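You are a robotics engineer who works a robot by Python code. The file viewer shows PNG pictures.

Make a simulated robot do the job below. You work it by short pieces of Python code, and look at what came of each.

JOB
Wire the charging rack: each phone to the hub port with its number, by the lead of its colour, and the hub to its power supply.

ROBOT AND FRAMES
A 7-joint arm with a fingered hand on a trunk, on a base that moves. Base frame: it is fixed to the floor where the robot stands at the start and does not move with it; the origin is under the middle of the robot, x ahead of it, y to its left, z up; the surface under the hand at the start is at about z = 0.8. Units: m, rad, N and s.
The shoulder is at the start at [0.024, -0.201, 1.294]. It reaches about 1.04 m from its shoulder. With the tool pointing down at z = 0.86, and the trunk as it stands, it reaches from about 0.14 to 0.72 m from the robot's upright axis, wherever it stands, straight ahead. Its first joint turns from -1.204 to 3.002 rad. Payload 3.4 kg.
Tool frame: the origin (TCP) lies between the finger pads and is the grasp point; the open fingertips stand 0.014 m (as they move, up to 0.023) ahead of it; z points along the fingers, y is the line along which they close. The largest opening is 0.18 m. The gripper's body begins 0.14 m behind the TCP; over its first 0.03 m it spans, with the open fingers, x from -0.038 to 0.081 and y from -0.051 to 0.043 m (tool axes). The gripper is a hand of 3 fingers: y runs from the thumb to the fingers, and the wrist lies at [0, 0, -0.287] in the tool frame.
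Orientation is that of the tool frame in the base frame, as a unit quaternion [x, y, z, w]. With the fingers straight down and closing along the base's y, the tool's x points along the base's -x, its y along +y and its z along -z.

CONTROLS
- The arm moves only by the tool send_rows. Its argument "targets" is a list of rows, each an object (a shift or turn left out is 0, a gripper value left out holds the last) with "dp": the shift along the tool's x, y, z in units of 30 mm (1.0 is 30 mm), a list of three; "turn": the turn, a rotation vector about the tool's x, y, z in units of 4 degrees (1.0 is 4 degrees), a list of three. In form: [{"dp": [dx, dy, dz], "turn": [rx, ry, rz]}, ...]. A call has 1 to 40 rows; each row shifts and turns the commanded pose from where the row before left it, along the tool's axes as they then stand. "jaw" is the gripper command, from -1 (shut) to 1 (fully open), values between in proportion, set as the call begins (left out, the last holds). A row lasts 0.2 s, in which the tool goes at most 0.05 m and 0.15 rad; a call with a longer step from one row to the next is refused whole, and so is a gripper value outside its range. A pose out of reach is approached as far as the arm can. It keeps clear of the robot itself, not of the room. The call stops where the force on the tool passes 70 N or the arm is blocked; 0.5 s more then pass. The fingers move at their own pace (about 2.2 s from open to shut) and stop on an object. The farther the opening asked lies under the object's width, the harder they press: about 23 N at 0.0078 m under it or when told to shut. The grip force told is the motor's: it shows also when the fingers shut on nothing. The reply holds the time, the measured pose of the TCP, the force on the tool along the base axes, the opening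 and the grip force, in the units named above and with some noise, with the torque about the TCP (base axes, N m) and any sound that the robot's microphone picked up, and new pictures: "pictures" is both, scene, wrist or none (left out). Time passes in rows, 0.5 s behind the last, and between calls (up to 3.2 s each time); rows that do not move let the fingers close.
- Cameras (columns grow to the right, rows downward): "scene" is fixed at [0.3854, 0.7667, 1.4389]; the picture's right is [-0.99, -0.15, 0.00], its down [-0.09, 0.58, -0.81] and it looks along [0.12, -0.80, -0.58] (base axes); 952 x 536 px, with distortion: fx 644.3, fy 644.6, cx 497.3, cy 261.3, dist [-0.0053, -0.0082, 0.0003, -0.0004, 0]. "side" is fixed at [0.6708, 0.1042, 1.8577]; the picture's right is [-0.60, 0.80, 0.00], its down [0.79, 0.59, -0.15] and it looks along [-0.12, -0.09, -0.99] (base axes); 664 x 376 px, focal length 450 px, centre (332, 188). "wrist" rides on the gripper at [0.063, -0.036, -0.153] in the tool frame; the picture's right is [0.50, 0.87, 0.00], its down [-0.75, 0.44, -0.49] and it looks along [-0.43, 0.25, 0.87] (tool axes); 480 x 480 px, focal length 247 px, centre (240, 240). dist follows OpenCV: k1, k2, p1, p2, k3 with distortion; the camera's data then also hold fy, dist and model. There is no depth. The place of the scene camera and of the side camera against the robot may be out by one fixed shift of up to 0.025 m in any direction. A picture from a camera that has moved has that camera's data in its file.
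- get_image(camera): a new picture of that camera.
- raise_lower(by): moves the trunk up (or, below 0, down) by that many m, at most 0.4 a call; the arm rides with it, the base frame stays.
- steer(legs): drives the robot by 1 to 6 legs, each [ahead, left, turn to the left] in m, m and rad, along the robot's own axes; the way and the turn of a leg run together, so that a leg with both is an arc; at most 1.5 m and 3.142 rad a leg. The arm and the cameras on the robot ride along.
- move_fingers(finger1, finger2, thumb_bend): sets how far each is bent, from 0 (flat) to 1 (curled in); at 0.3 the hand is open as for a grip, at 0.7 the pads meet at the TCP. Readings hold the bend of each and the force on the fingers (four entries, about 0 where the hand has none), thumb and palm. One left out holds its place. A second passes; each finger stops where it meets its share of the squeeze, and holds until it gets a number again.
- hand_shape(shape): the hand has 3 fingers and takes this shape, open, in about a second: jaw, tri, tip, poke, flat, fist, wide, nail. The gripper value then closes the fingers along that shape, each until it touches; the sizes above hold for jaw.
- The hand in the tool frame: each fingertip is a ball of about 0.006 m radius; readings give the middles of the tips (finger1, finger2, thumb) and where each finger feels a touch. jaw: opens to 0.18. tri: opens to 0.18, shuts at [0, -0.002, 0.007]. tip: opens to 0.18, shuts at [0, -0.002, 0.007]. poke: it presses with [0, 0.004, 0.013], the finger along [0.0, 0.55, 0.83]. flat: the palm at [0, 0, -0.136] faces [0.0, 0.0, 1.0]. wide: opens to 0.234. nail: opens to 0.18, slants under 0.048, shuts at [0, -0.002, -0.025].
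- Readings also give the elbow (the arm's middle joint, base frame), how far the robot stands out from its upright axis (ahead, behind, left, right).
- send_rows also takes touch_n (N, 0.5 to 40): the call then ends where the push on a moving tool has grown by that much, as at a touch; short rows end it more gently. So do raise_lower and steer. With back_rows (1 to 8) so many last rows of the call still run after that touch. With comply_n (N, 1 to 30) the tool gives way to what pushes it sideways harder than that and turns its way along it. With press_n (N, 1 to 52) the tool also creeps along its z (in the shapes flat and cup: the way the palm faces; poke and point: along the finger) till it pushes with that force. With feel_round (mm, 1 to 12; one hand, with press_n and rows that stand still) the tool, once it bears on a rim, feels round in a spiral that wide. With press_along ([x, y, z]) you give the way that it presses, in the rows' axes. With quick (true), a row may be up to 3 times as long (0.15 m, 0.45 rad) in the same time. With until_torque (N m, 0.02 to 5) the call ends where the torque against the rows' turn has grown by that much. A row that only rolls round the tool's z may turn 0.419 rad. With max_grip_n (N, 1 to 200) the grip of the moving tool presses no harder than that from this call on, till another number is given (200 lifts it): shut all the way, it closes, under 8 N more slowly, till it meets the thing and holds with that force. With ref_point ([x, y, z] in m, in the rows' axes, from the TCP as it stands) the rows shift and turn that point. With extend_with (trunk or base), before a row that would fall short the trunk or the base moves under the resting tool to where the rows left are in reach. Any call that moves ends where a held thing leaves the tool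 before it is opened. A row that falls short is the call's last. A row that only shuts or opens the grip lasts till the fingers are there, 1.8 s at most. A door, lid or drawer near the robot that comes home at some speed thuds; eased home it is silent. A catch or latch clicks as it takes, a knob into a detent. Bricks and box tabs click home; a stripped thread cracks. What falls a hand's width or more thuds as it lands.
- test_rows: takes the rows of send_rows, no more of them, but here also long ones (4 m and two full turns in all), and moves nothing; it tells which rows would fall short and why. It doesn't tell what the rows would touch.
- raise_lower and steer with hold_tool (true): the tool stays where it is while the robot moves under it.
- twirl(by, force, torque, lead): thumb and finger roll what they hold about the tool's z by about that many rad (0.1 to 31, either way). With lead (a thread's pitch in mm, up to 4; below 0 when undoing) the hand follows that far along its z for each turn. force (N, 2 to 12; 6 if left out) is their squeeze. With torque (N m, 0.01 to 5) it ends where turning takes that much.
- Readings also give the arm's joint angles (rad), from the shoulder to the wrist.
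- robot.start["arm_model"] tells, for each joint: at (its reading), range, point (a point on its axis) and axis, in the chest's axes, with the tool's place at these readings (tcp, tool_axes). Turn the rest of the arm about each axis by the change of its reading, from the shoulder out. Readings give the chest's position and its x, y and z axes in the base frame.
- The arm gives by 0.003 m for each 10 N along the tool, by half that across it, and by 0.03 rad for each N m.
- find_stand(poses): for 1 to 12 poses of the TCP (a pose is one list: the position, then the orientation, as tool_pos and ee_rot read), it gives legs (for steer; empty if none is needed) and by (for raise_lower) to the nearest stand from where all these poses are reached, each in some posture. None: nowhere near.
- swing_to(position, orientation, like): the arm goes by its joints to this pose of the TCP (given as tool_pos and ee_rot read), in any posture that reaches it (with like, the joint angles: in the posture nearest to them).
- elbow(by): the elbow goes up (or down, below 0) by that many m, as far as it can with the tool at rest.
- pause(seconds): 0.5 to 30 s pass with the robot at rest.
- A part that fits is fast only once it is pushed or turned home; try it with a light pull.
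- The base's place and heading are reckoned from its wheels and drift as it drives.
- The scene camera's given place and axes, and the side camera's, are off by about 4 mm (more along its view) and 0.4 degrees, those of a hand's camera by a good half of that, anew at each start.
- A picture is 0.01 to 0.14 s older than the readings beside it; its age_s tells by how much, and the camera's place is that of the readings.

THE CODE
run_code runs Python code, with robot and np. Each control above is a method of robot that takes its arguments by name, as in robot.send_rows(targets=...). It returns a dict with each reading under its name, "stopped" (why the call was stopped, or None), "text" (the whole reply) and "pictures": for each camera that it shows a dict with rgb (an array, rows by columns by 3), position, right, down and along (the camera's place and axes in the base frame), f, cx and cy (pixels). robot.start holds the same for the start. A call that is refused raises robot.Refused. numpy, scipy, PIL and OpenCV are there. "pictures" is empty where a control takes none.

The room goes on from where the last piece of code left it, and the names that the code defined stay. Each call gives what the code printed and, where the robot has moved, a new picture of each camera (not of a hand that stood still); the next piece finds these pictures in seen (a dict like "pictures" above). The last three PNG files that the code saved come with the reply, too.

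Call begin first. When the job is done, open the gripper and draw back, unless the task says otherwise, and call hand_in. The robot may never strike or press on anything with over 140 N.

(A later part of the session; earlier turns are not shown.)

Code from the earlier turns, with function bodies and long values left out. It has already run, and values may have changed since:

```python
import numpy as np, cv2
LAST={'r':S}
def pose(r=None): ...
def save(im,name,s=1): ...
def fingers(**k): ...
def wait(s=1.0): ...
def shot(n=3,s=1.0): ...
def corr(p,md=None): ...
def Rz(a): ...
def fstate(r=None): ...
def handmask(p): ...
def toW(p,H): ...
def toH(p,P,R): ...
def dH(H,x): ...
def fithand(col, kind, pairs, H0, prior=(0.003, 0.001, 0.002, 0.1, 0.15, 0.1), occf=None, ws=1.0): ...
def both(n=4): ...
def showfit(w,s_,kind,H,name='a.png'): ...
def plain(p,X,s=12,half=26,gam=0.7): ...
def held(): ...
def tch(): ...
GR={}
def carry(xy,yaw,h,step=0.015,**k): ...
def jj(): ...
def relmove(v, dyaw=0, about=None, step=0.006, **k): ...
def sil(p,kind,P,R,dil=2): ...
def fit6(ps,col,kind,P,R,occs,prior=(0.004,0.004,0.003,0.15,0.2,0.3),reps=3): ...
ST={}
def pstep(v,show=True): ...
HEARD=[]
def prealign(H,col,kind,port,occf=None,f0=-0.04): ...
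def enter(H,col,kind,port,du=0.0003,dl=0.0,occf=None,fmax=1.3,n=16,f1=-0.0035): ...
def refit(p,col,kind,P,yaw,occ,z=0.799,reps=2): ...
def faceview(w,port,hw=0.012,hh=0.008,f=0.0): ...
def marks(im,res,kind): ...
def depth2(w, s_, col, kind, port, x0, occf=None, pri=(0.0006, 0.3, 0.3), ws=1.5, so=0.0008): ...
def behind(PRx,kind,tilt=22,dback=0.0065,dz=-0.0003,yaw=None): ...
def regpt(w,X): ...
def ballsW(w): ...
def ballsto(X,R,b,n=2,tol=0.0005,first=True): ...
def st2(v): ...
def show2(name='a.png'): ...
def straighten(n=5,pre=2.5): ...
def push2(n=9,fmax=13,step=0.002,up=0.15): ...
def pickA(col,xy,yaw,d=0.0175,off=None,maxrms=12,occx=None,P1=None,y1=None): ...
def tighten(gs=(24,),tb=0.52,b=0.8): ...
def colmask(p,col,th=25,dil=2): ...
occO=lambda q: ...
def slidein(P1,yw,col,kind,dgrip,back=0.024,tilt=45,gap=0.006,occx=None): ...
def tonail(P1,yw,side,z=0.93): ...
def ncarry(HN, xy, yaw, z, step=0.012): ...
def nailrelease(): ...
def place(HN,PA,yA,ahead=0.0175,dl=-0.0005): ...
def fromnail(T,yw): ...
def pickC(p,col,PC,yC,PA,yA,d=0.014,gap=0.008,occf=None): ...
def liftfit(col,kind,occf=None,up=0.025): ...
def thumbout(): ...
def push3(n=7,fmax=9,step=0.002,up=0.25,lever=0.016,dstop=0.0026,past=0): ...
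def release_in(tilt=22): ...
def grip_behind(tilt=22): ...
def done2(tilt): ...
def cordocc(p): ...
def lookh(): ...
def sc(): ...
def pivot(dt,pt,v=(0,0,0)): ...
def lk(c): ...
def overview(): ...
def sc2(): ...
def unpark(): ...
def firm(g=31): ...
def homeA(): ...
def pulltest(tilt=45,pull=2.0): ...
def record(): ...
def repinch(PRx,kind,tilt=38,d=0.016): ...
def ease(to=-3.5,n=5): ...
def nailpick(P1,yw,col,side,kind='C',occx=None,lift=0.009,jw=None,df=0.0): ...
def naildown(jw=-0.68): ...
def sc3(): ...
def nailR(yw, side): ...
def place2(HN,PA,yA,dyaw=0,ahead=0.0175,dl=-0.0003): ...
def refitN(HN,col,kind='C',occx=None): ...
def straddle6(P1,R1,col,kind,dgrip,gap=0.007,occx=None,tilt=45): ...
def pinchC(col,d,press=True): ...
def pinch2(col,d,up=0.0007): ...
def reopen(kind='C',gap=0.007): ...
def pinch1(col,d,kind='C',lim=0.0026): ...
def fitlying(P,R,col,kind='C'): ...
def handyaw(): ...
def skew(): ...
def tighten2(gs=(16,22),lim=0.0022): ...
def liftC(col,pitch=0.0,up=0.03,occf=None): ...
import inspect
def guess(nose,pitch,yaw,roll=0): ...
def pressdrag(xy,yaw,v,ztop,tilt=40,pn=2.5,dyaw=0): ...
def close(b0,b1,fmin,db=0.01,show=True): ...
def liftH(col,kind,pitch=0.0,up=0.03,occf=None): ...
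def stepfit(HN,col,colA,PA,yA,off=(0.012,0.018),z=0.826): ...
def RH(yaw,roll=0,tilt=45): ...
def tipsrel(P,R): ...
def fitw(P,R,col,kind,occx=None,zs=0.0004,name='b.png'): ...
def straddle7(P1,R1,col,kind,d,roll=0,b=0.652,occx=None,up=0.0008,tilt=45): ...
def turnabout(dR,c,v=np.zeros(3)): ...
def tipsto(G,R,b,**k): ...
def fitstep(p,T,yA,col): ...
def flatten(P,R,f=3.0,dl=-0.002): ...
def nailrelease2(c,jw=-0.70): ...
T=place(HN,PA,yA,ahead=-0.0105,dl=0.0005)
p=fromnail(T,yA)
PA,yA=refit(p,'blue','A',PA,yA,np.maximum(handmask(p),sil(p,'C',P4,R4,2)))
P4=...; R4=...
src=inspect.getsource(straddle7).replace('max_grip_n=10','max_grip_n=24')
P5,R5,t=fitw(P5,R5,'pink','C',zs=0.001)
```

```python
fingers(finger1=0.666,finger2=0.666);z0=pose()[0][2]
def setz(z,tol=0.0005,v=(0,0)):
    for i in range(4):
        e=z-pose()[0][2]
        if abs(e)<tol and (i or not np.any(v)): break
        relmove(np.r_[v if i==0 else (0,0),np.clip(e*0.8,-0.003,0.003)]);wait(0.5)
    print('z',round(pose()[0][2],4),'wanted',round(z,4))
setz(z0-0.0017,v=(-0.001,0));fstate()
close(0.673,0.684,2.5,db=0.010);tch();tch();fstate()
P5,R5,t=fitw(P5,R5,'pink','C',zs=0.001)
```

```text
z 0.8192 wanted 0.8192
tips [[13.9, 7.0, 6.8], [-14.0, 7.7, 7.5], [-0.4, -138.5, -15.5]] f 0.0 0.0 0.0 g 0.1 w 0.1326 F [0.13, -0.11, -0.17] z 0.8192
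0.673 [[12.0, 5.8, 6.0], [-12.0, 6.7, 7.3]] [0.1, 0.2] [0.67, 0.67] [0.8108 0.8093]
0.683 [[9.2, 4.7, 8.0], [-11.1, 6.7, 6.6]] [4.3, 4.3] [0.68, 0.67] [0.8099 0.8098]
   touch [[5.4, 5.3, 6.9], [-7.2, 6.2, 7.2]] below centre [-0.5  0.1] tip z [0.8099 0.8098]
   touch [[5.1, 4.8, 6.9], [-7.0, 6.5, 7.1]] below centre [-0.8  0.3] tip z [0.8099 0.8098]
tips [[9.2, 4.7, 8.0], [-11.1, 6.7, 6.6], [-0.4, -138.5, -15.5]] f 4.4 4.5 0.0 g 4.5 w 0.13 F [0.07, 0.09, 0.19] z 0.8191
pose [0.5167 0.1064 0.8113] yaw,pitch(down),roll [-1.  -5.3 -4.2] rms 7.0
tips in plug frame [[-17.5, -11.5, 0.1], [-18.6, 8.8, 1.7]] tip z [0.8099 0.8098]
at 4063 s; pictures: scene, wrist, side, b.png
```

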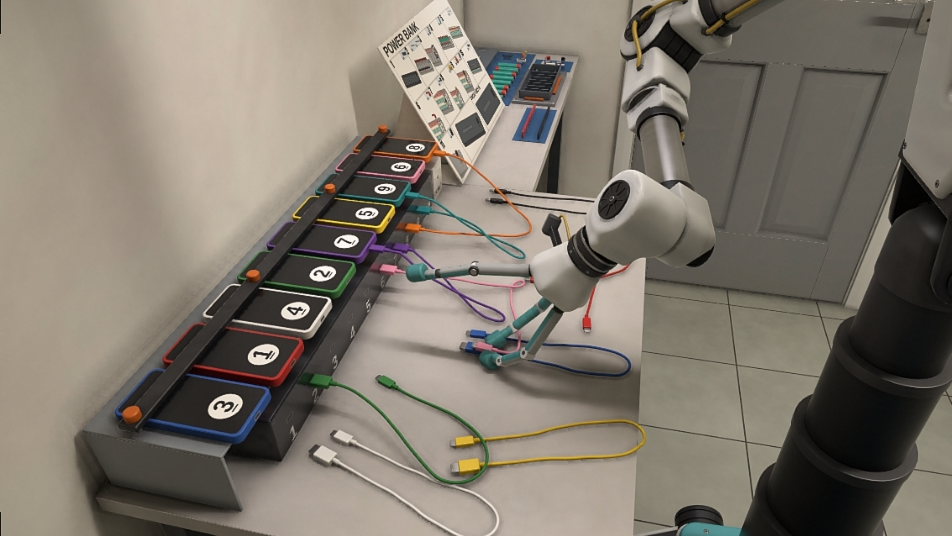

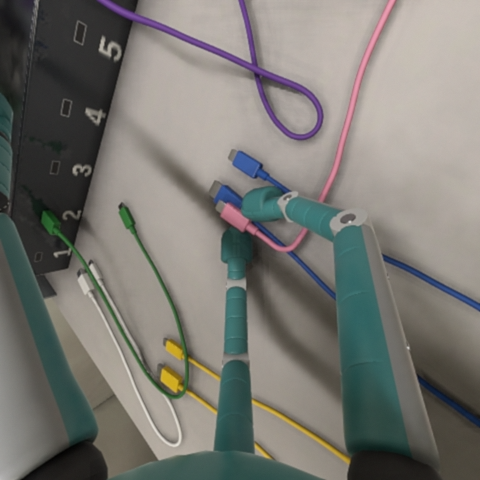

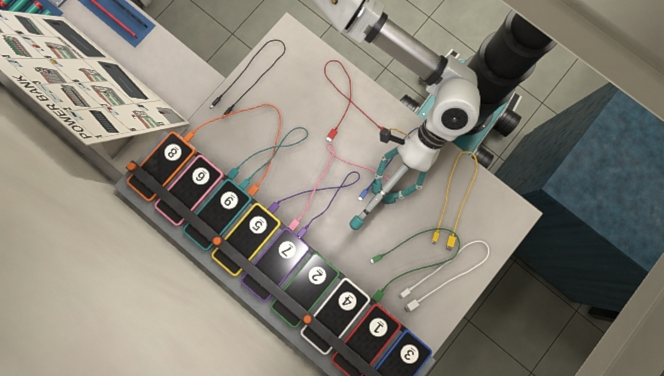

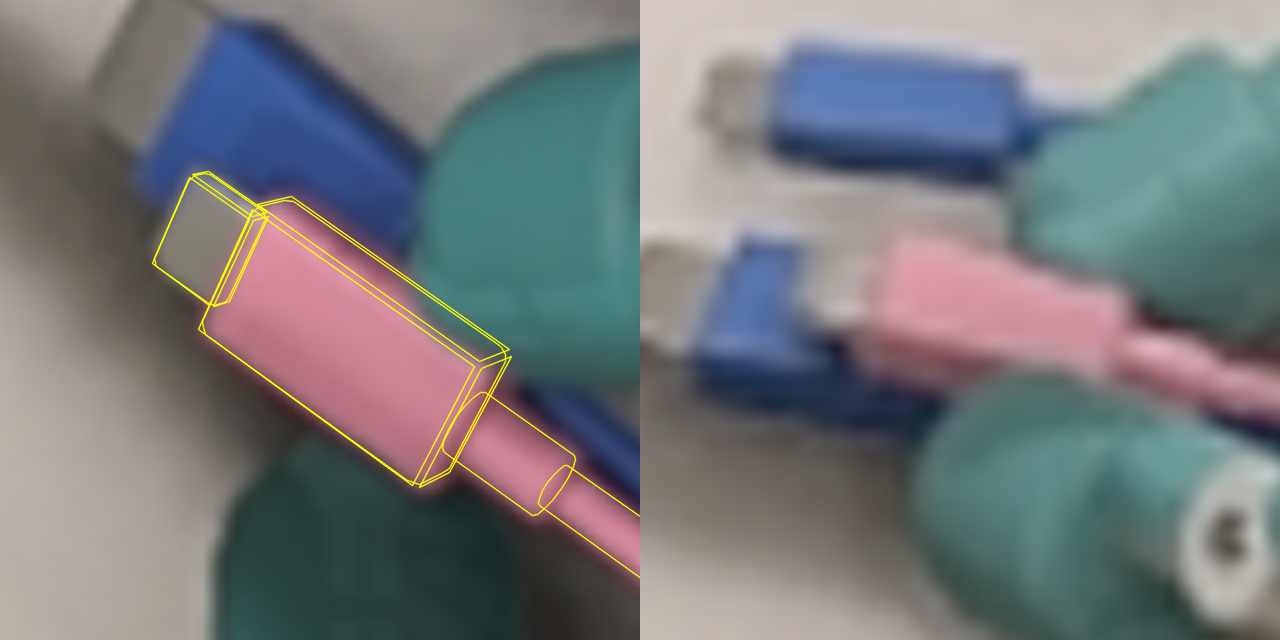

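```python
def liftL(P,R,col,kind,up=0.025,occf=None):
    q=corr(shot(1,0.5));H0=toH(q,P,R)
    relmove(np.array([0,0,up]),step=0.005);held();wait(1.0);fstate()
    w,s_=both()
    H=fithand(col,kind,[(w,s_)],H0,prior=(0.003,0.002,0.002,0.15,0.2,0.15),occf=occf);H=fithand(col,kind,[(w,s_)],H,prior=(0.002,0.002,0.002,0.1,0.15,0.15),occf=occf);showfit(w,s_,kind,H)
    P_,R_=toW(w,H);print(P_.round(4),np.degrees(R_.as_euler('ZYX')).round(1),'hand tilt',GR['tilt']);return H
H=liftL(P5,R5,'pink','C')
carry((0.52,0.08),-3,0.06,step=0.008);wait(2.0);fstate();tch()
w,s_=both();H=fithand('pink','C',[(w,s_)],H,prior=(0.002,0.002,0.002,0.1,0.15,0.15));showfit(w,s_,'C',H,'b.png')
```

```text
tips [[9.2, 4.7, 8.0], [-11.1, 6.7, 6.6], [-0.4, -138.5, -15.5]] f 4.3 4.3 0.1 g 4.1 w 0.13 F [-0.05, -0.01, -0.06] z 0.8453
reg ['h5', 'pgreen'] shift mm [ 0.3 -0.1  1. ] res px 0.05
in hand: d(f,l,u) mm [-0.4 -0.6  0.6] roll,pitch,yaw [ 1.4 -0.4 -0.6] +- [0.18 0.17 0.34] [2.7 0.9 0.5] rms 6.4
in hand: d(f,l,u) mm [-0. -0.  0.] roll,pitch,yaw [-0.5 -0.1 -0. ] +- [0.17 0.21 0.27] [2.7 0.8 0.6] rms 6.4
[0.5151 0.1066 0.8379] [-1.7 -5.9 -3.2] hand tilt 36
at [0.52 0.08] -3 0.06 F [0.1, 0.6, -0.4] ff [4.3, 4.4]
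tips [[9.2, 4.7, 8.0], [-11.1, 6.7, 6.6], [-0.4, -138.5, -15.5]] f 4.3 4.4 0.1 g 3.9 w 0.1301 F [-0.2, 0.15, -0.13] z 0.8764
   touch [[5.1, 6.2, 6.8], [-7.2, 5.9, 7.5]] below centre [-0.1  0.2] tip z [0.8672 0.8671]
reg ['pgreen'] shift mm [-0.   1.2  0.6] res px 0.01
in hand: d(f,l,u) mm [-0.3 -1.   1. ] roll,pitch,yaw [-7.9 -3.4 -3.6] +- [0.18 0.22 0.27] [2.6 0.8 0.7] rms 7.2
at 4073 s; pictures: scene, wrist, side, a.png, b.png
```

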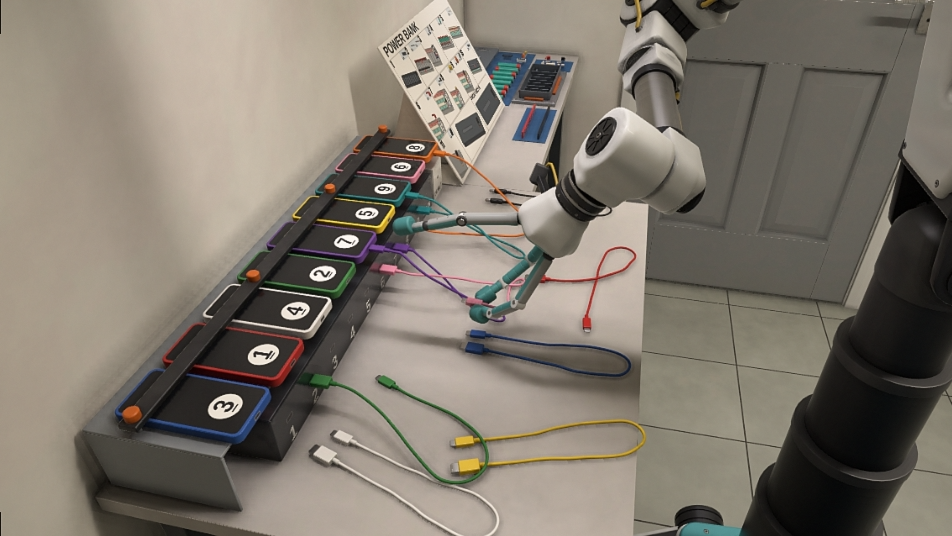

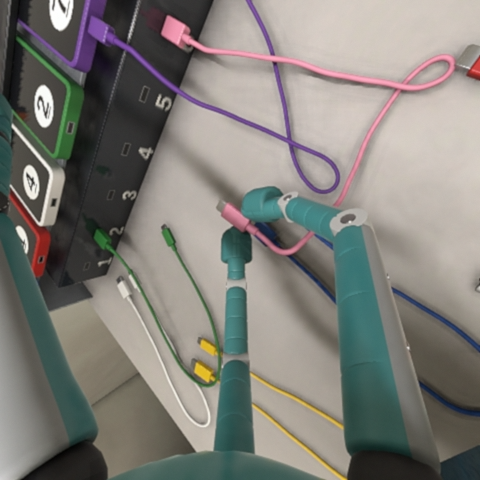

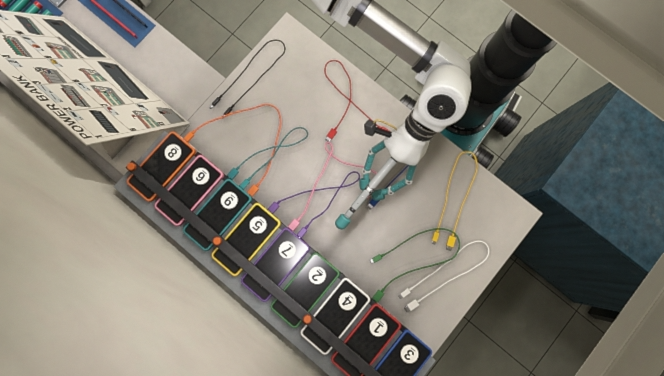

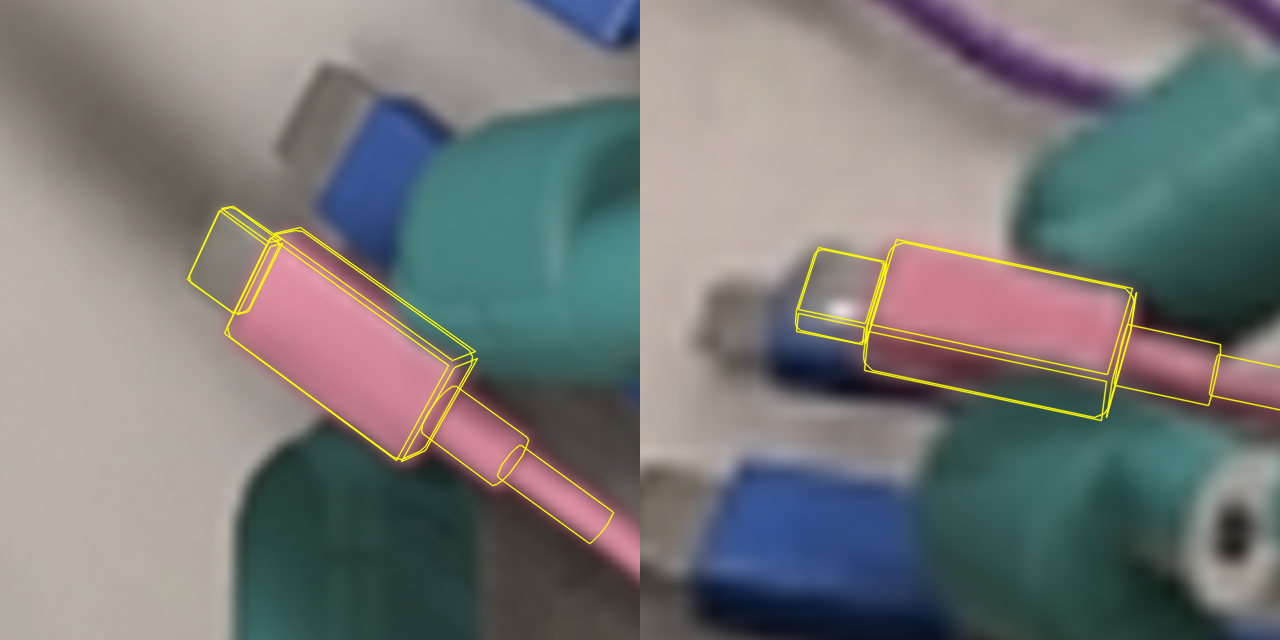

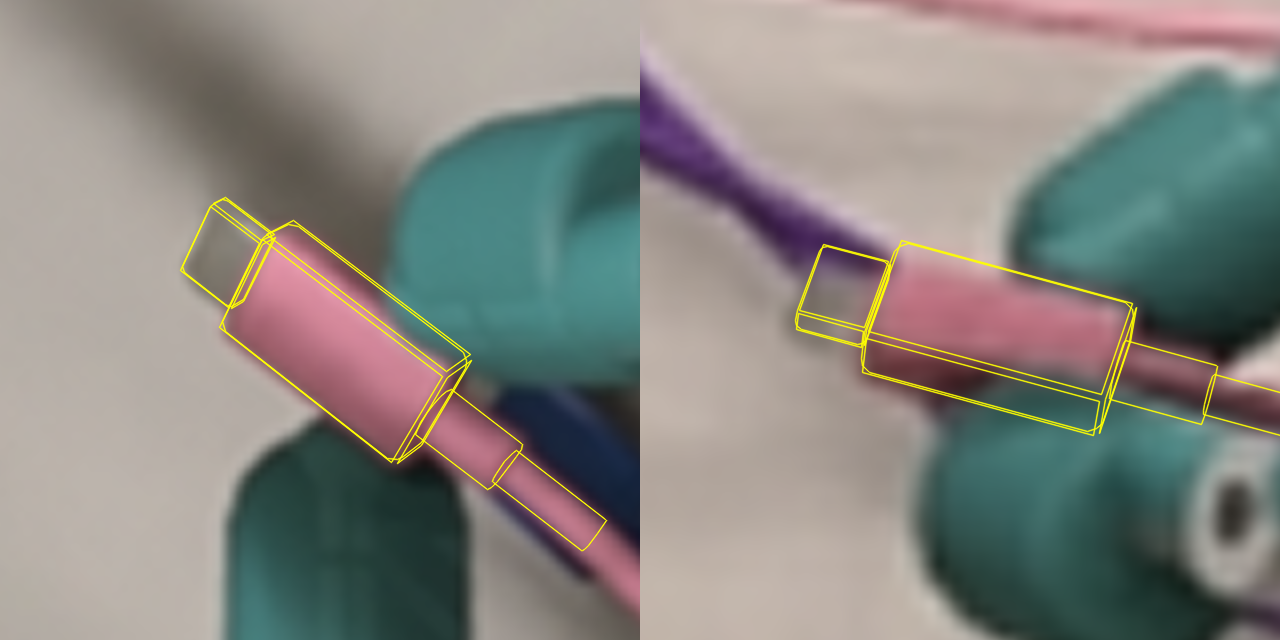

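```python
H=dH(H,np.array([0.0002,0.0007,-0.0007,np.radians(7),np.radians(2.5),np.radians(2.5)]))
carry((0.55,0.02),0,0.12,step=0.008);carry((0.555,-0.07),0,0.125,step=0.008);fstate();carry((0.567,-0.14),-3,0.125,step=0.008);fstate();carry((0.59,-0.205),-3,0.11,step=0.006);fstate();jj()
w,s_=both();H=fithand('pink','C',[(w,s_)],H,prior=(0.002,0.002,0.002,0.1,0.15,0.15));showfit(w,s_,'C',H,'b.png')
save(plain(s_,np.array([0.58,-0.12,0.85]),5,130),'a.png')
```

```text
at [0.55 0.02] 0 0.12 F [0.2, 0.3, -0.5] ff [4.4, 4.4]
at [ 0.555 -0.07 ] 0 0.125 F [-0.3, -0.6, 0.1] ff [4.3, 4.2]
tips [[9.2, 4.7, 8.0], [-11.1, 6.7, 6.6], [-0.4, -138.5, -15.5]] f 4.3 4.2 0.0 g 4.6 w 0.13 F [-0.3, -0.6, 0.1] z 0.944
at [ 0.567 -0.14 ] -3 0.125 F [-0.1, 0.2, -0.9] ff [4.3, 4.5]
tips [[9.2, 4.7, 8.0], [-11.1, 6.7, 6.6], [-0.4, -138.5, -15.5]] f 4.3 4.5 0.0 g 4.2 w 0.1301 F [-0.1, 0.2, -0.9] z 0.9431
at [ 0.59  -0.205] -3 0.11 F [0.5, -0.7, -0.4] ff [4.3, 4.4]
tips [[9.2, 4.7, 8.0], [-11.1, 6.7, 6.6], [-0.4, -138.5, -15.5]] f 4.3 4.4 0.0 g 4.3 w 0.1301 F [0.5, -0.7, -0.4] z 0.9259
q [1.08, 1.31, -1.76, 2.11, 0.36, -0.84, -1.74] elbow [0.16, -0.4, 1.3]
reg ['dcin', 'dcout', 'Lteal', 'ppink', 'Lpink'] shift mm [0.7 1.2 0.8] res px 0.09
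in hand: d(f,l,u) mm [-0.3  0.7 -1.9] roll,pitch,yaw [-0.3  4.4 -0.4] +- [0.23 0.29 0.43] [3.3 1.6 1. ] rms 7.8
at 4085 s; pictures: scene, wrist, side, b.png, a.png
```

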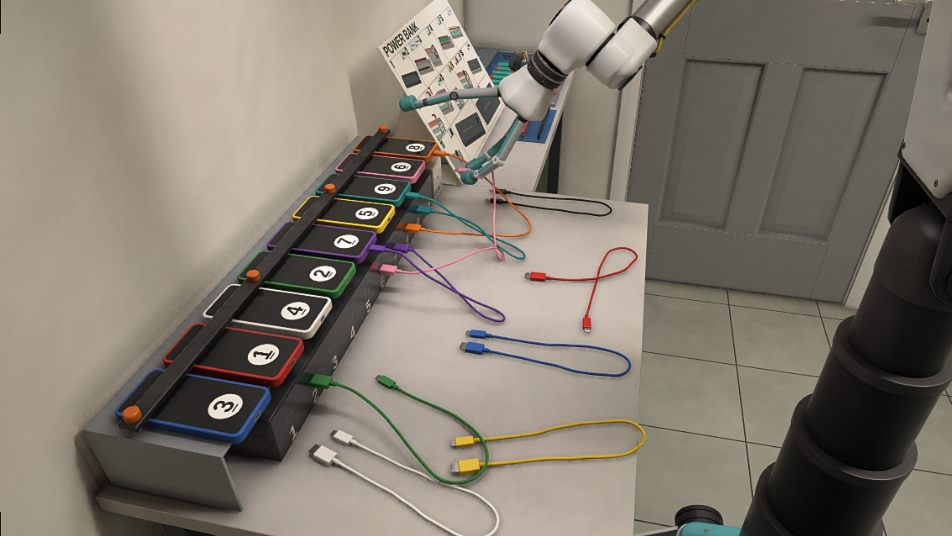

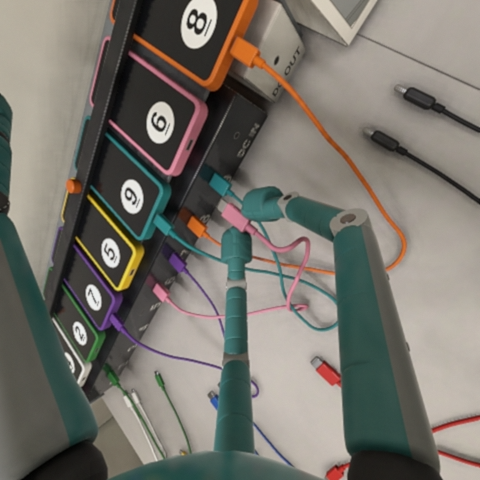

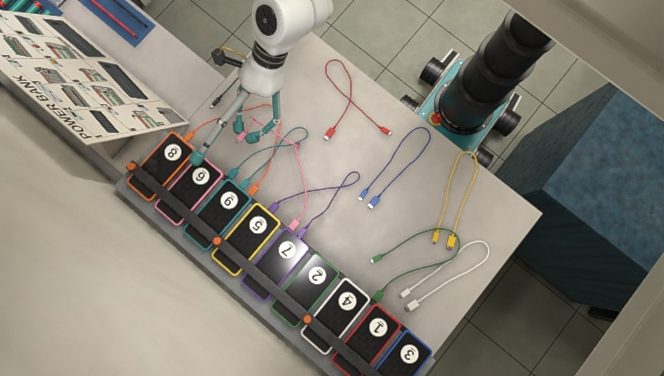

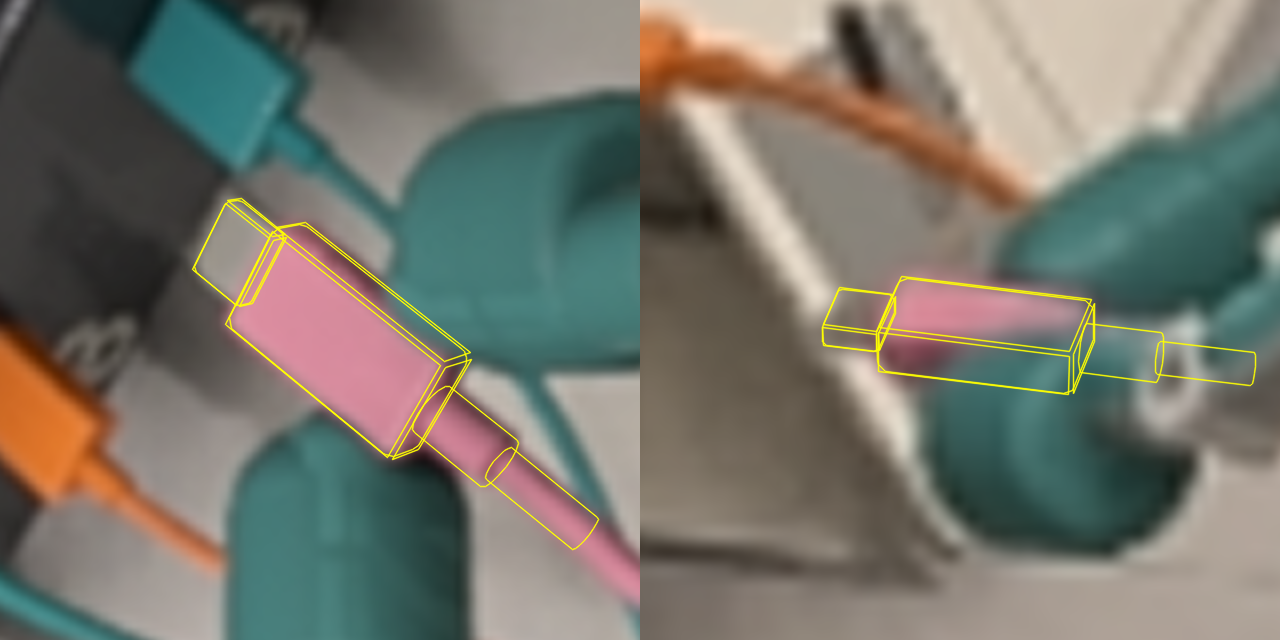

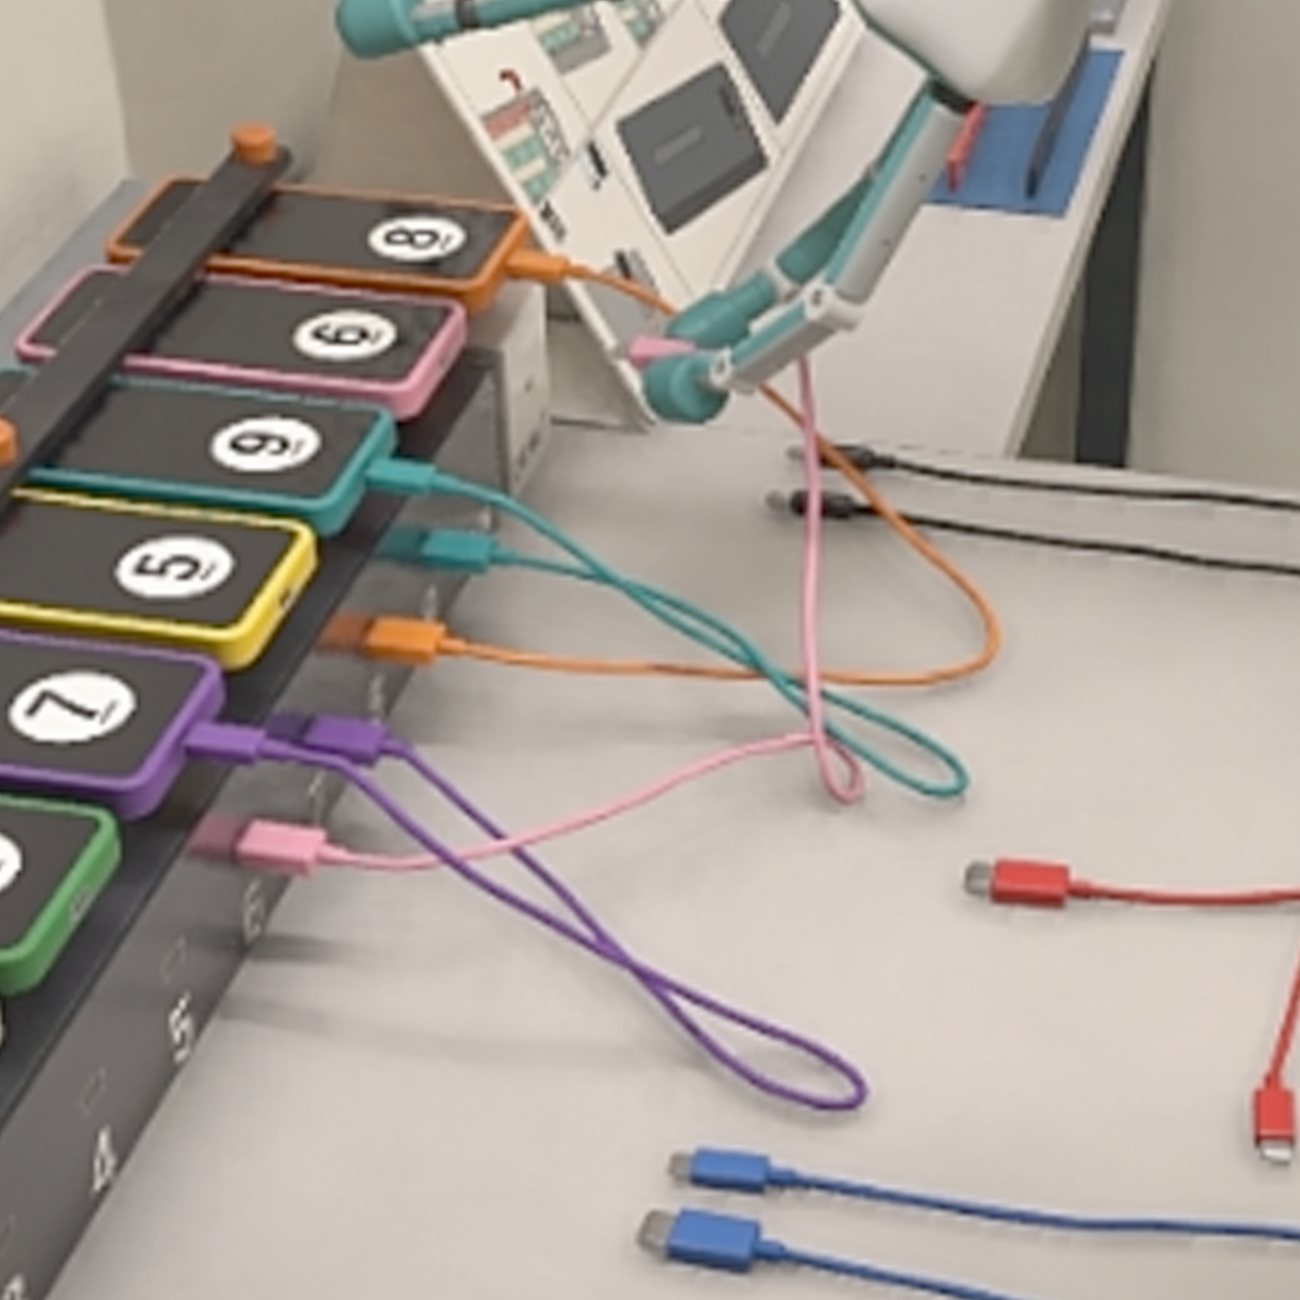

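```python
H,w=prealign(H,'pink','C','ppink');fstate();print(handyaw())
```

```text
q [1.09, 1.28, -1.74, 1.98, 0.49, -0.73, -1.78] elbow [0.17, -0.4, 1.3]
reg ['dcin', 'dcout', 'Lteal', 'ppink', 'Lpink', 'Lorange'] shift mm [1.7 0.7 1. ] res px 0.17
in hand: d(f,l,u) mm [-0.1 -0.1  0.1] roll,pitch,yaw [ 0.3  0.5 -0.3] +- [0.21 0.26 0.37] [2.5 1.4 0.9] rms 5.7
nose to ppink (f,l,u) mm [-39.81   0.11   0.76] roll,pitch,yaw [ 0.2  0.1 -0.5]
aligned [-11.86   0.31  -0.64]
reg ['dcout', 'pyellow', 'Lteal', 'Lpink', 'Lorange'] shift mm [-0.1  0.6  0.4] res px 0.18
in hand: d(f,l,u) mm [-0.2 -0.4  0.5] roll,pitch,yaw [-0.3  0.2 -0.8] +- [0.17 0.2  0.3 ] [2.1 1.  0.6] rms 5.3
nose to ppink (f,l,u) mm [-12.06  -0.22  -0.04] roll,pitch,yaw [-0.5  0.2 -0.7]
tips [[9.2, 4.7, 8.0], [-11.1, 6.7, 6.6], [-0.4, -138.5, -15.5]] f 4.3 4.5 0.0 g 4.2 w 0.1301 F [0.04, 0.17, -0.05] z 0.9056
[-3.4 11.   4. ]
at 4092 s; pictures: scene, wrist, side, b.png
```

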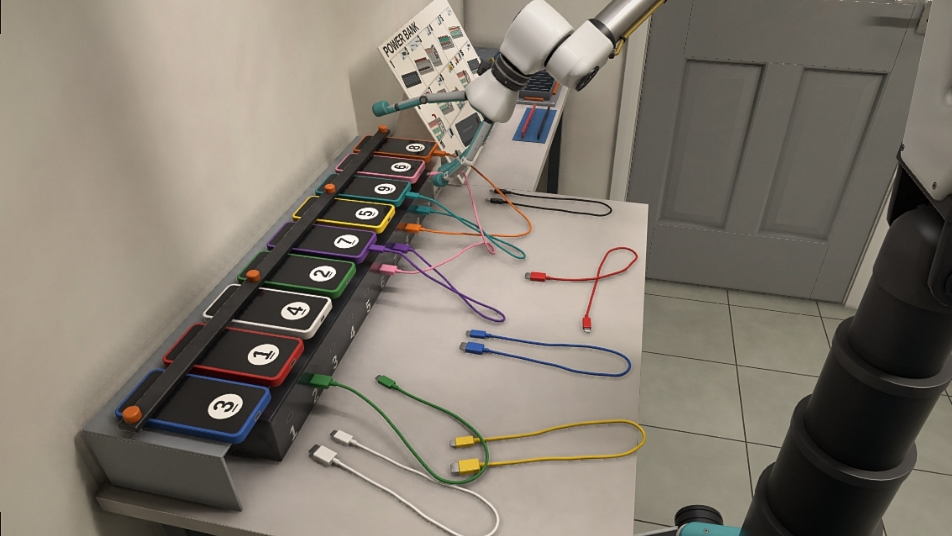

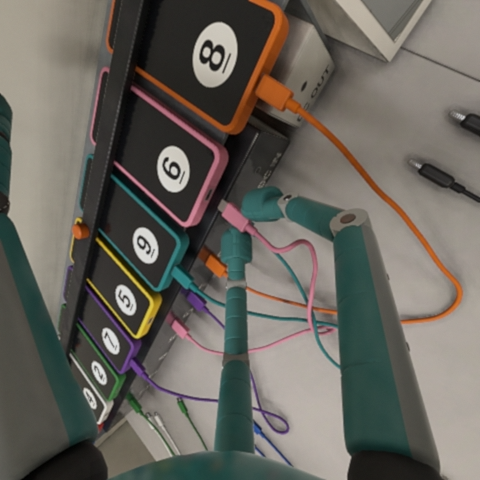

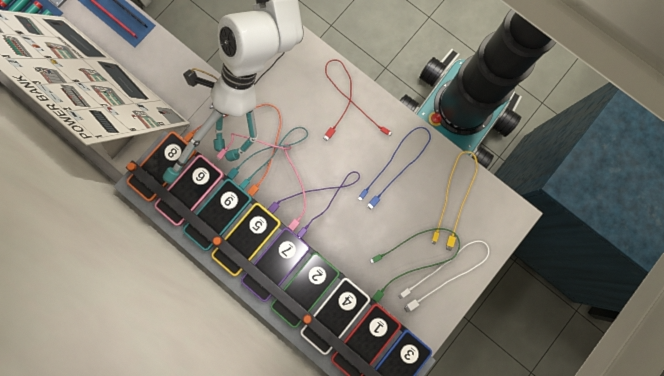

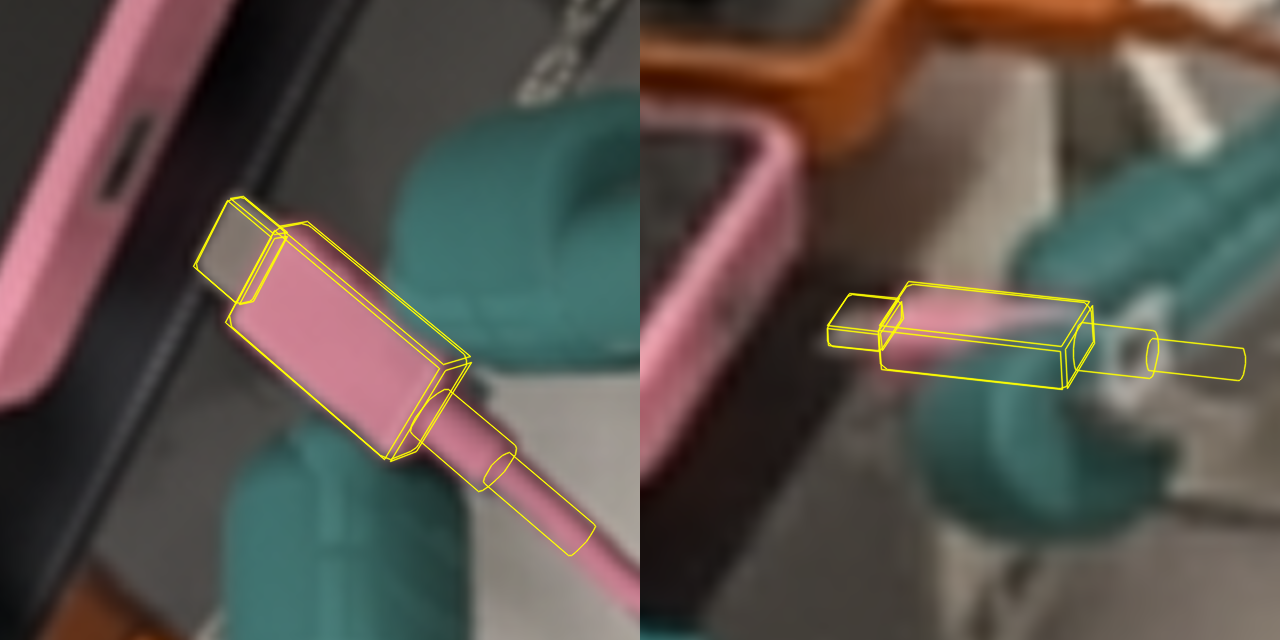

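```python
src=inspect.getsource(enter).replace("if F[0]<-fmax or o0[0]>0.004: break","held()\n        if F[0]<-fmax or o0[0]>0.004: break");exec(src)
o0,x,F=enter(H,'pink','C','ppink',du=0.0003,fmax=1.1);fstate();x,F=st2([0,0,0]);show2('b.png')
```

```text
aligned [-3.21  0.22  0.65]
   [-2.4 -0.8 -0.6] [-0.1  0.3 -0. ]
   [-2.5 -1.2  1. ] [-0.   0.1  0.2]
   [-2.2  0.6  0. ] [ 0.1 -0.1  0.6]
   [-2.2  0.5  0.1] [ 0.1  0.4 -0. ]
   [-1.2  0.5  0.6] [ 0.4 -0.2  0.1]
   [-1.1 -0.6  1.1] [-0.1  0.2  0. ]
   [-0.7  0.2  0.7] [-1.1  0.2 -0.2]
hand [-0.7  0.2  0.8] depth -0.7 side 0.7 pitch -0 yaw -0 rms 5 F [-0.8 -0.1 -0.1] ff [4.6, 4.5]  
tips [[9.7, 5.6, 7.4], [-12.4, 7.0, 6.9], [-0.4, -138.5, -15.5]] f 4.6 4.5 0.1 g 4.3 w 0.1307 F [-0.92, -0.02, -0.36] z 0.9066
balls [-23.6   1.8   0.8] depth -0.6 side 0.6 pitch -1 yaw -1 F [-0.8  0.3  0.4] [4.6, 4.5]
at 4108 s; pictures: scene, wrist, side, a.png, b.png
```

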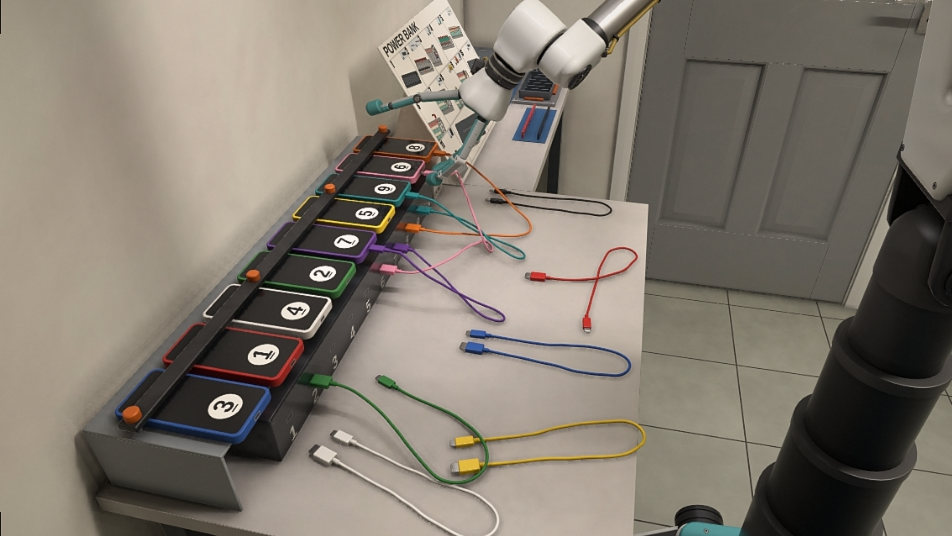

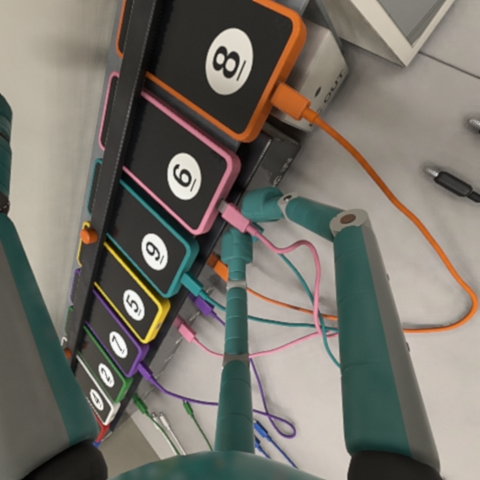

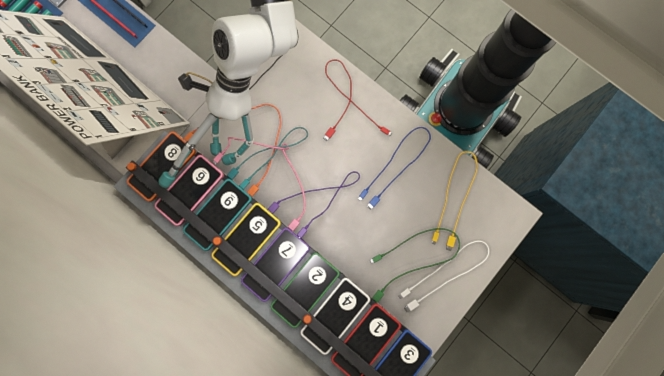

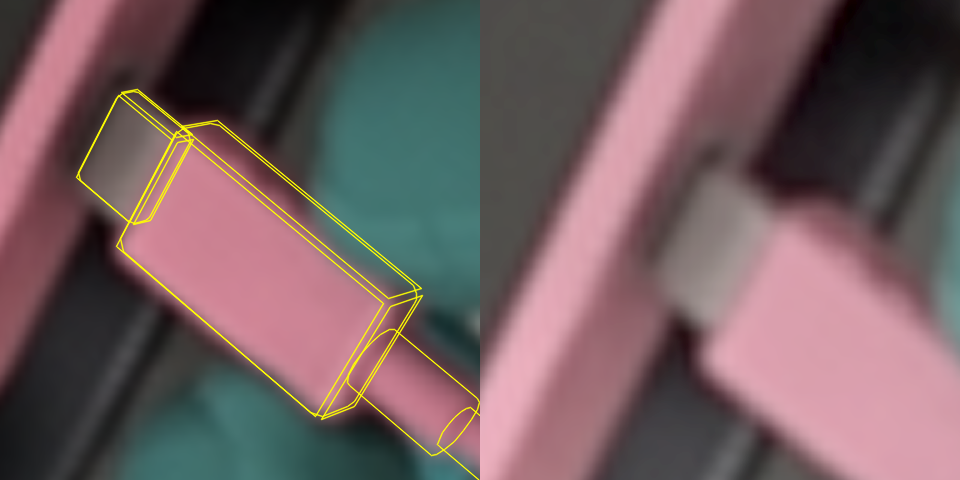

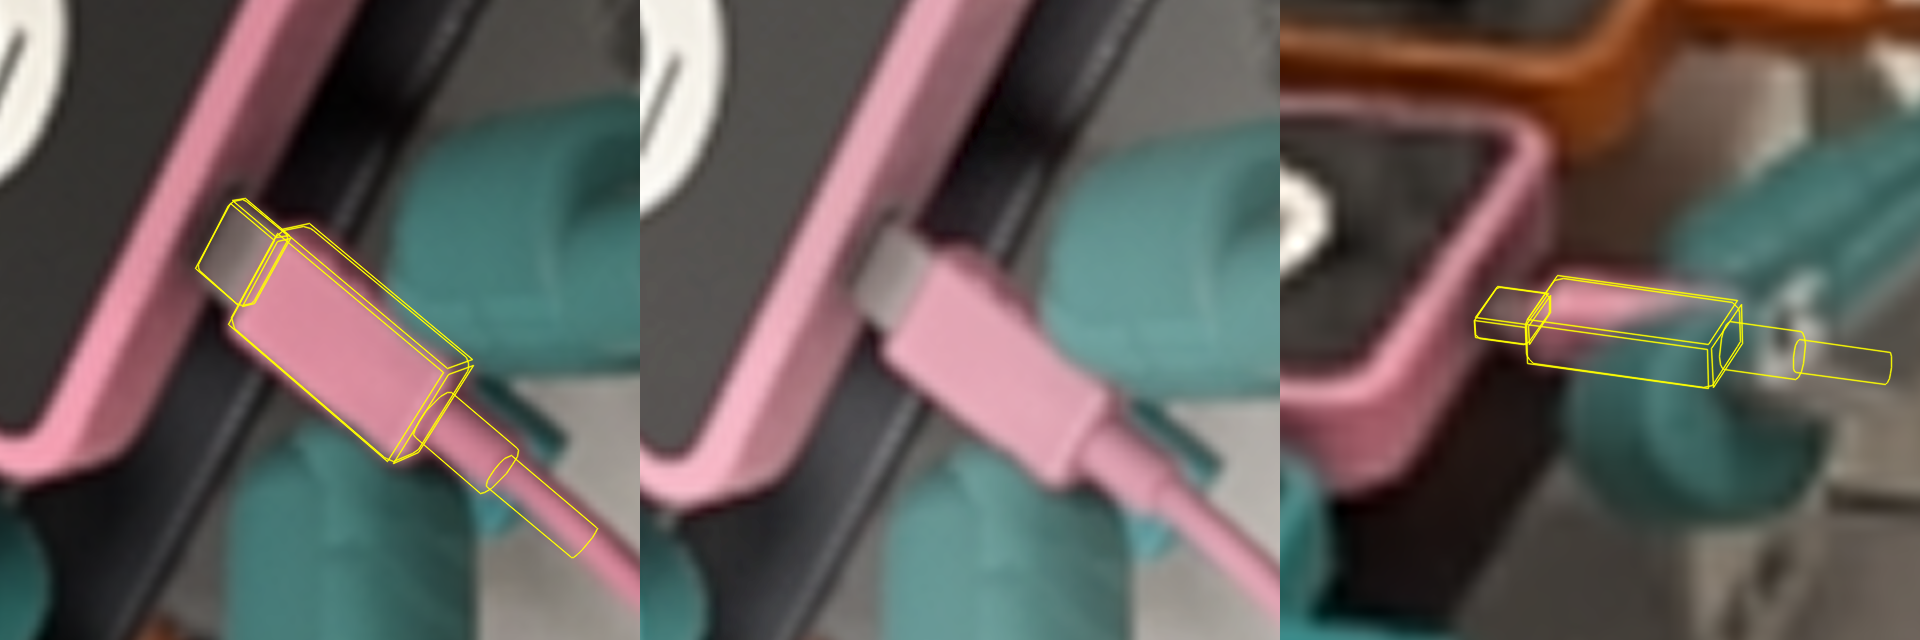

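```python
ST.update(du=-0.0003,dl=-0.0002)
pstep([-0.0008,-0.0004,-0.001])
def feed(n=6,fmax=2.0,step=0.001,k=0.00025,dstop=0.0026):
    o0,x,F=pstep([0,0,0],False)
    for i in range(n):
        e=np.array([0,ST['dl'],ST['du']+k*max(0,-F[0])])-o0
        o0,x,F=pstep([step,np.clip(0.6*e[1],-0.001,0.001),np.clip(0.6*e[2],-0.001,0.001)]);held()
        if F[0]<-fmax or x[0]>dstop or len(HEARD)>ST['n0']: break
    x,F=st2([0,0,0]);show2('b.png');return o0,x,F
o0,x,F=feed(n=5,fmax=1.8)
```

```text
Traceback (most recent call last):
  File "code127", line 5, in pstep
    x,rms,ST['PR']=depth(w,ST['col'],ST['kind'],ST['port'],x0,ST.get('occf'),ST.get('pri',(0.0006,0.3,0.015)));ST['x']=x;ff=LAST['r']['finger forces']
                   ~~~~~^^^^^^^^^^^^^^^^^^^^^^^^^^^^^^^^^^^^^^^^^^^^^^^^^^^^^^^^^^^^^^^^^^^^^^^^^^^^^^^^^^^^^^
  File "code121", line 11, in depth
    xx=x.copy();y,sg,rms=gn(lambda y:np.r_[v.res(d,*PR(xx+y)),60*(xx+y)[1:]/np.array(pri)],np.zeros(4),[2e-4,2e-4,0.015,0.015]);x=xx+y
                         ~~^^^^^^^^^^^^^^^^^^^^^^^^^^^^^^^^^^^^^^^^^^^^^^^^^^^^^^^^^^^^^^^^^^^^^^^^^^^^^^^^^^^^^^^^^^^^^^^^^^^^
  File "code19", line 60, in gn
    r=f(x);J=np.stack([(f(x+s)-f(x-s))/2 for s in np.diag(steps)],1)
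  File "code121", line 11, in <lambda>
    xx=x.copy();y,sg,rms=gn(lambda y:np.r_[v.res(d,*PR(xx+y)),60*(xx+y)[1:]/np.array(pri)],np.zeros(4),[2e-4,2e-4,0.015,0.015]);x=xx+y
                                                       ~~^~
ValueError: operands could not be broadcast together with shapes (5,) (4,)
at 4109 s; pictures: scene, wrist, side
```

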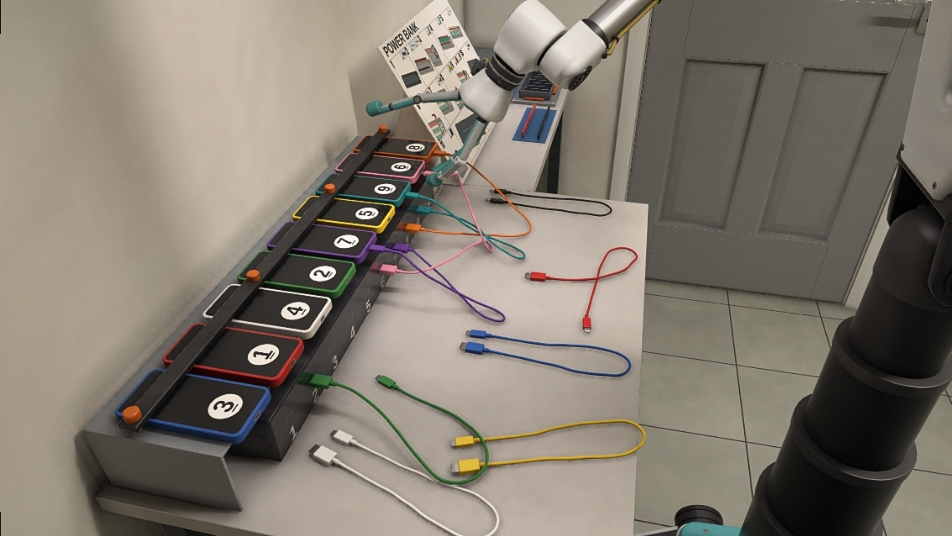

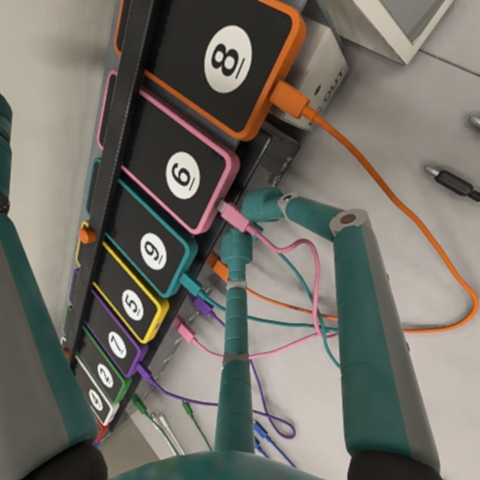

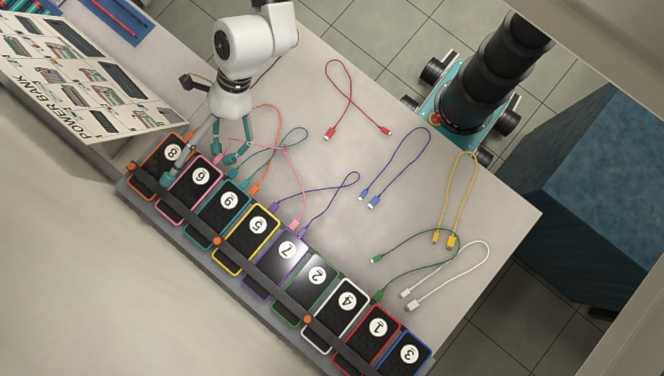

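```python
src=inspect.getsource(pstep).replace("if x0 is None else x0","if x0 is None else np.array(x0[:4])");exec(src)
def feed(n=6,fmax=2.0,step=0.001,k=0.00025,dstop=0.0026):
    o0,x,F=pstep([0,0,0])
    for i in range(n):
        e=np.array([0,ST['dl'],ST['du']+k*max(0,-F[0])])-o0
        o0,x,F=pstep([step,np.clip(0.6*e[1],-0.001,0.001),np.clip(0.6*e[2],-0.001,0.001)]);held()
        if F[0]<-fmax or x[0]>dstop or len(HEARD)>ST['n0']: break
    x,F=st2([0,0,0]);show2('b.png');return o0,x,F
o0,x,F=feed(n=5,fmax=1.8)
```

```text
hand [-1.   0.9 -0.7] depth -1.2 side 0.8 pitch -0 yaw 0 rms 6 F [ 0.2 -0.1  0.1] ff [4.7, 4.4]  
hand [-0.3 -0.1 -0.1] depth -0.9 side 0.6 pitch -0 yaw 2 rms 5 F [-1.2 -0.   0.5] ff [4.5, 4.7]  
hand [ 0.8 -0.3 -0.9] depth -0.5 side 0.7 pitch -2 yaw 3 rms 5 F [-1.9  0.1  0.5] ff [4.6, 4.7]  
balls [-22.4  -1.9   2.3] depth 0.0 side 0.8 pitch -6 yaw 1 F [-1.3  0.3  0.4] [4.6, 4.7]
at 4113 s; pictures: scene, wrist, side, b.png
```

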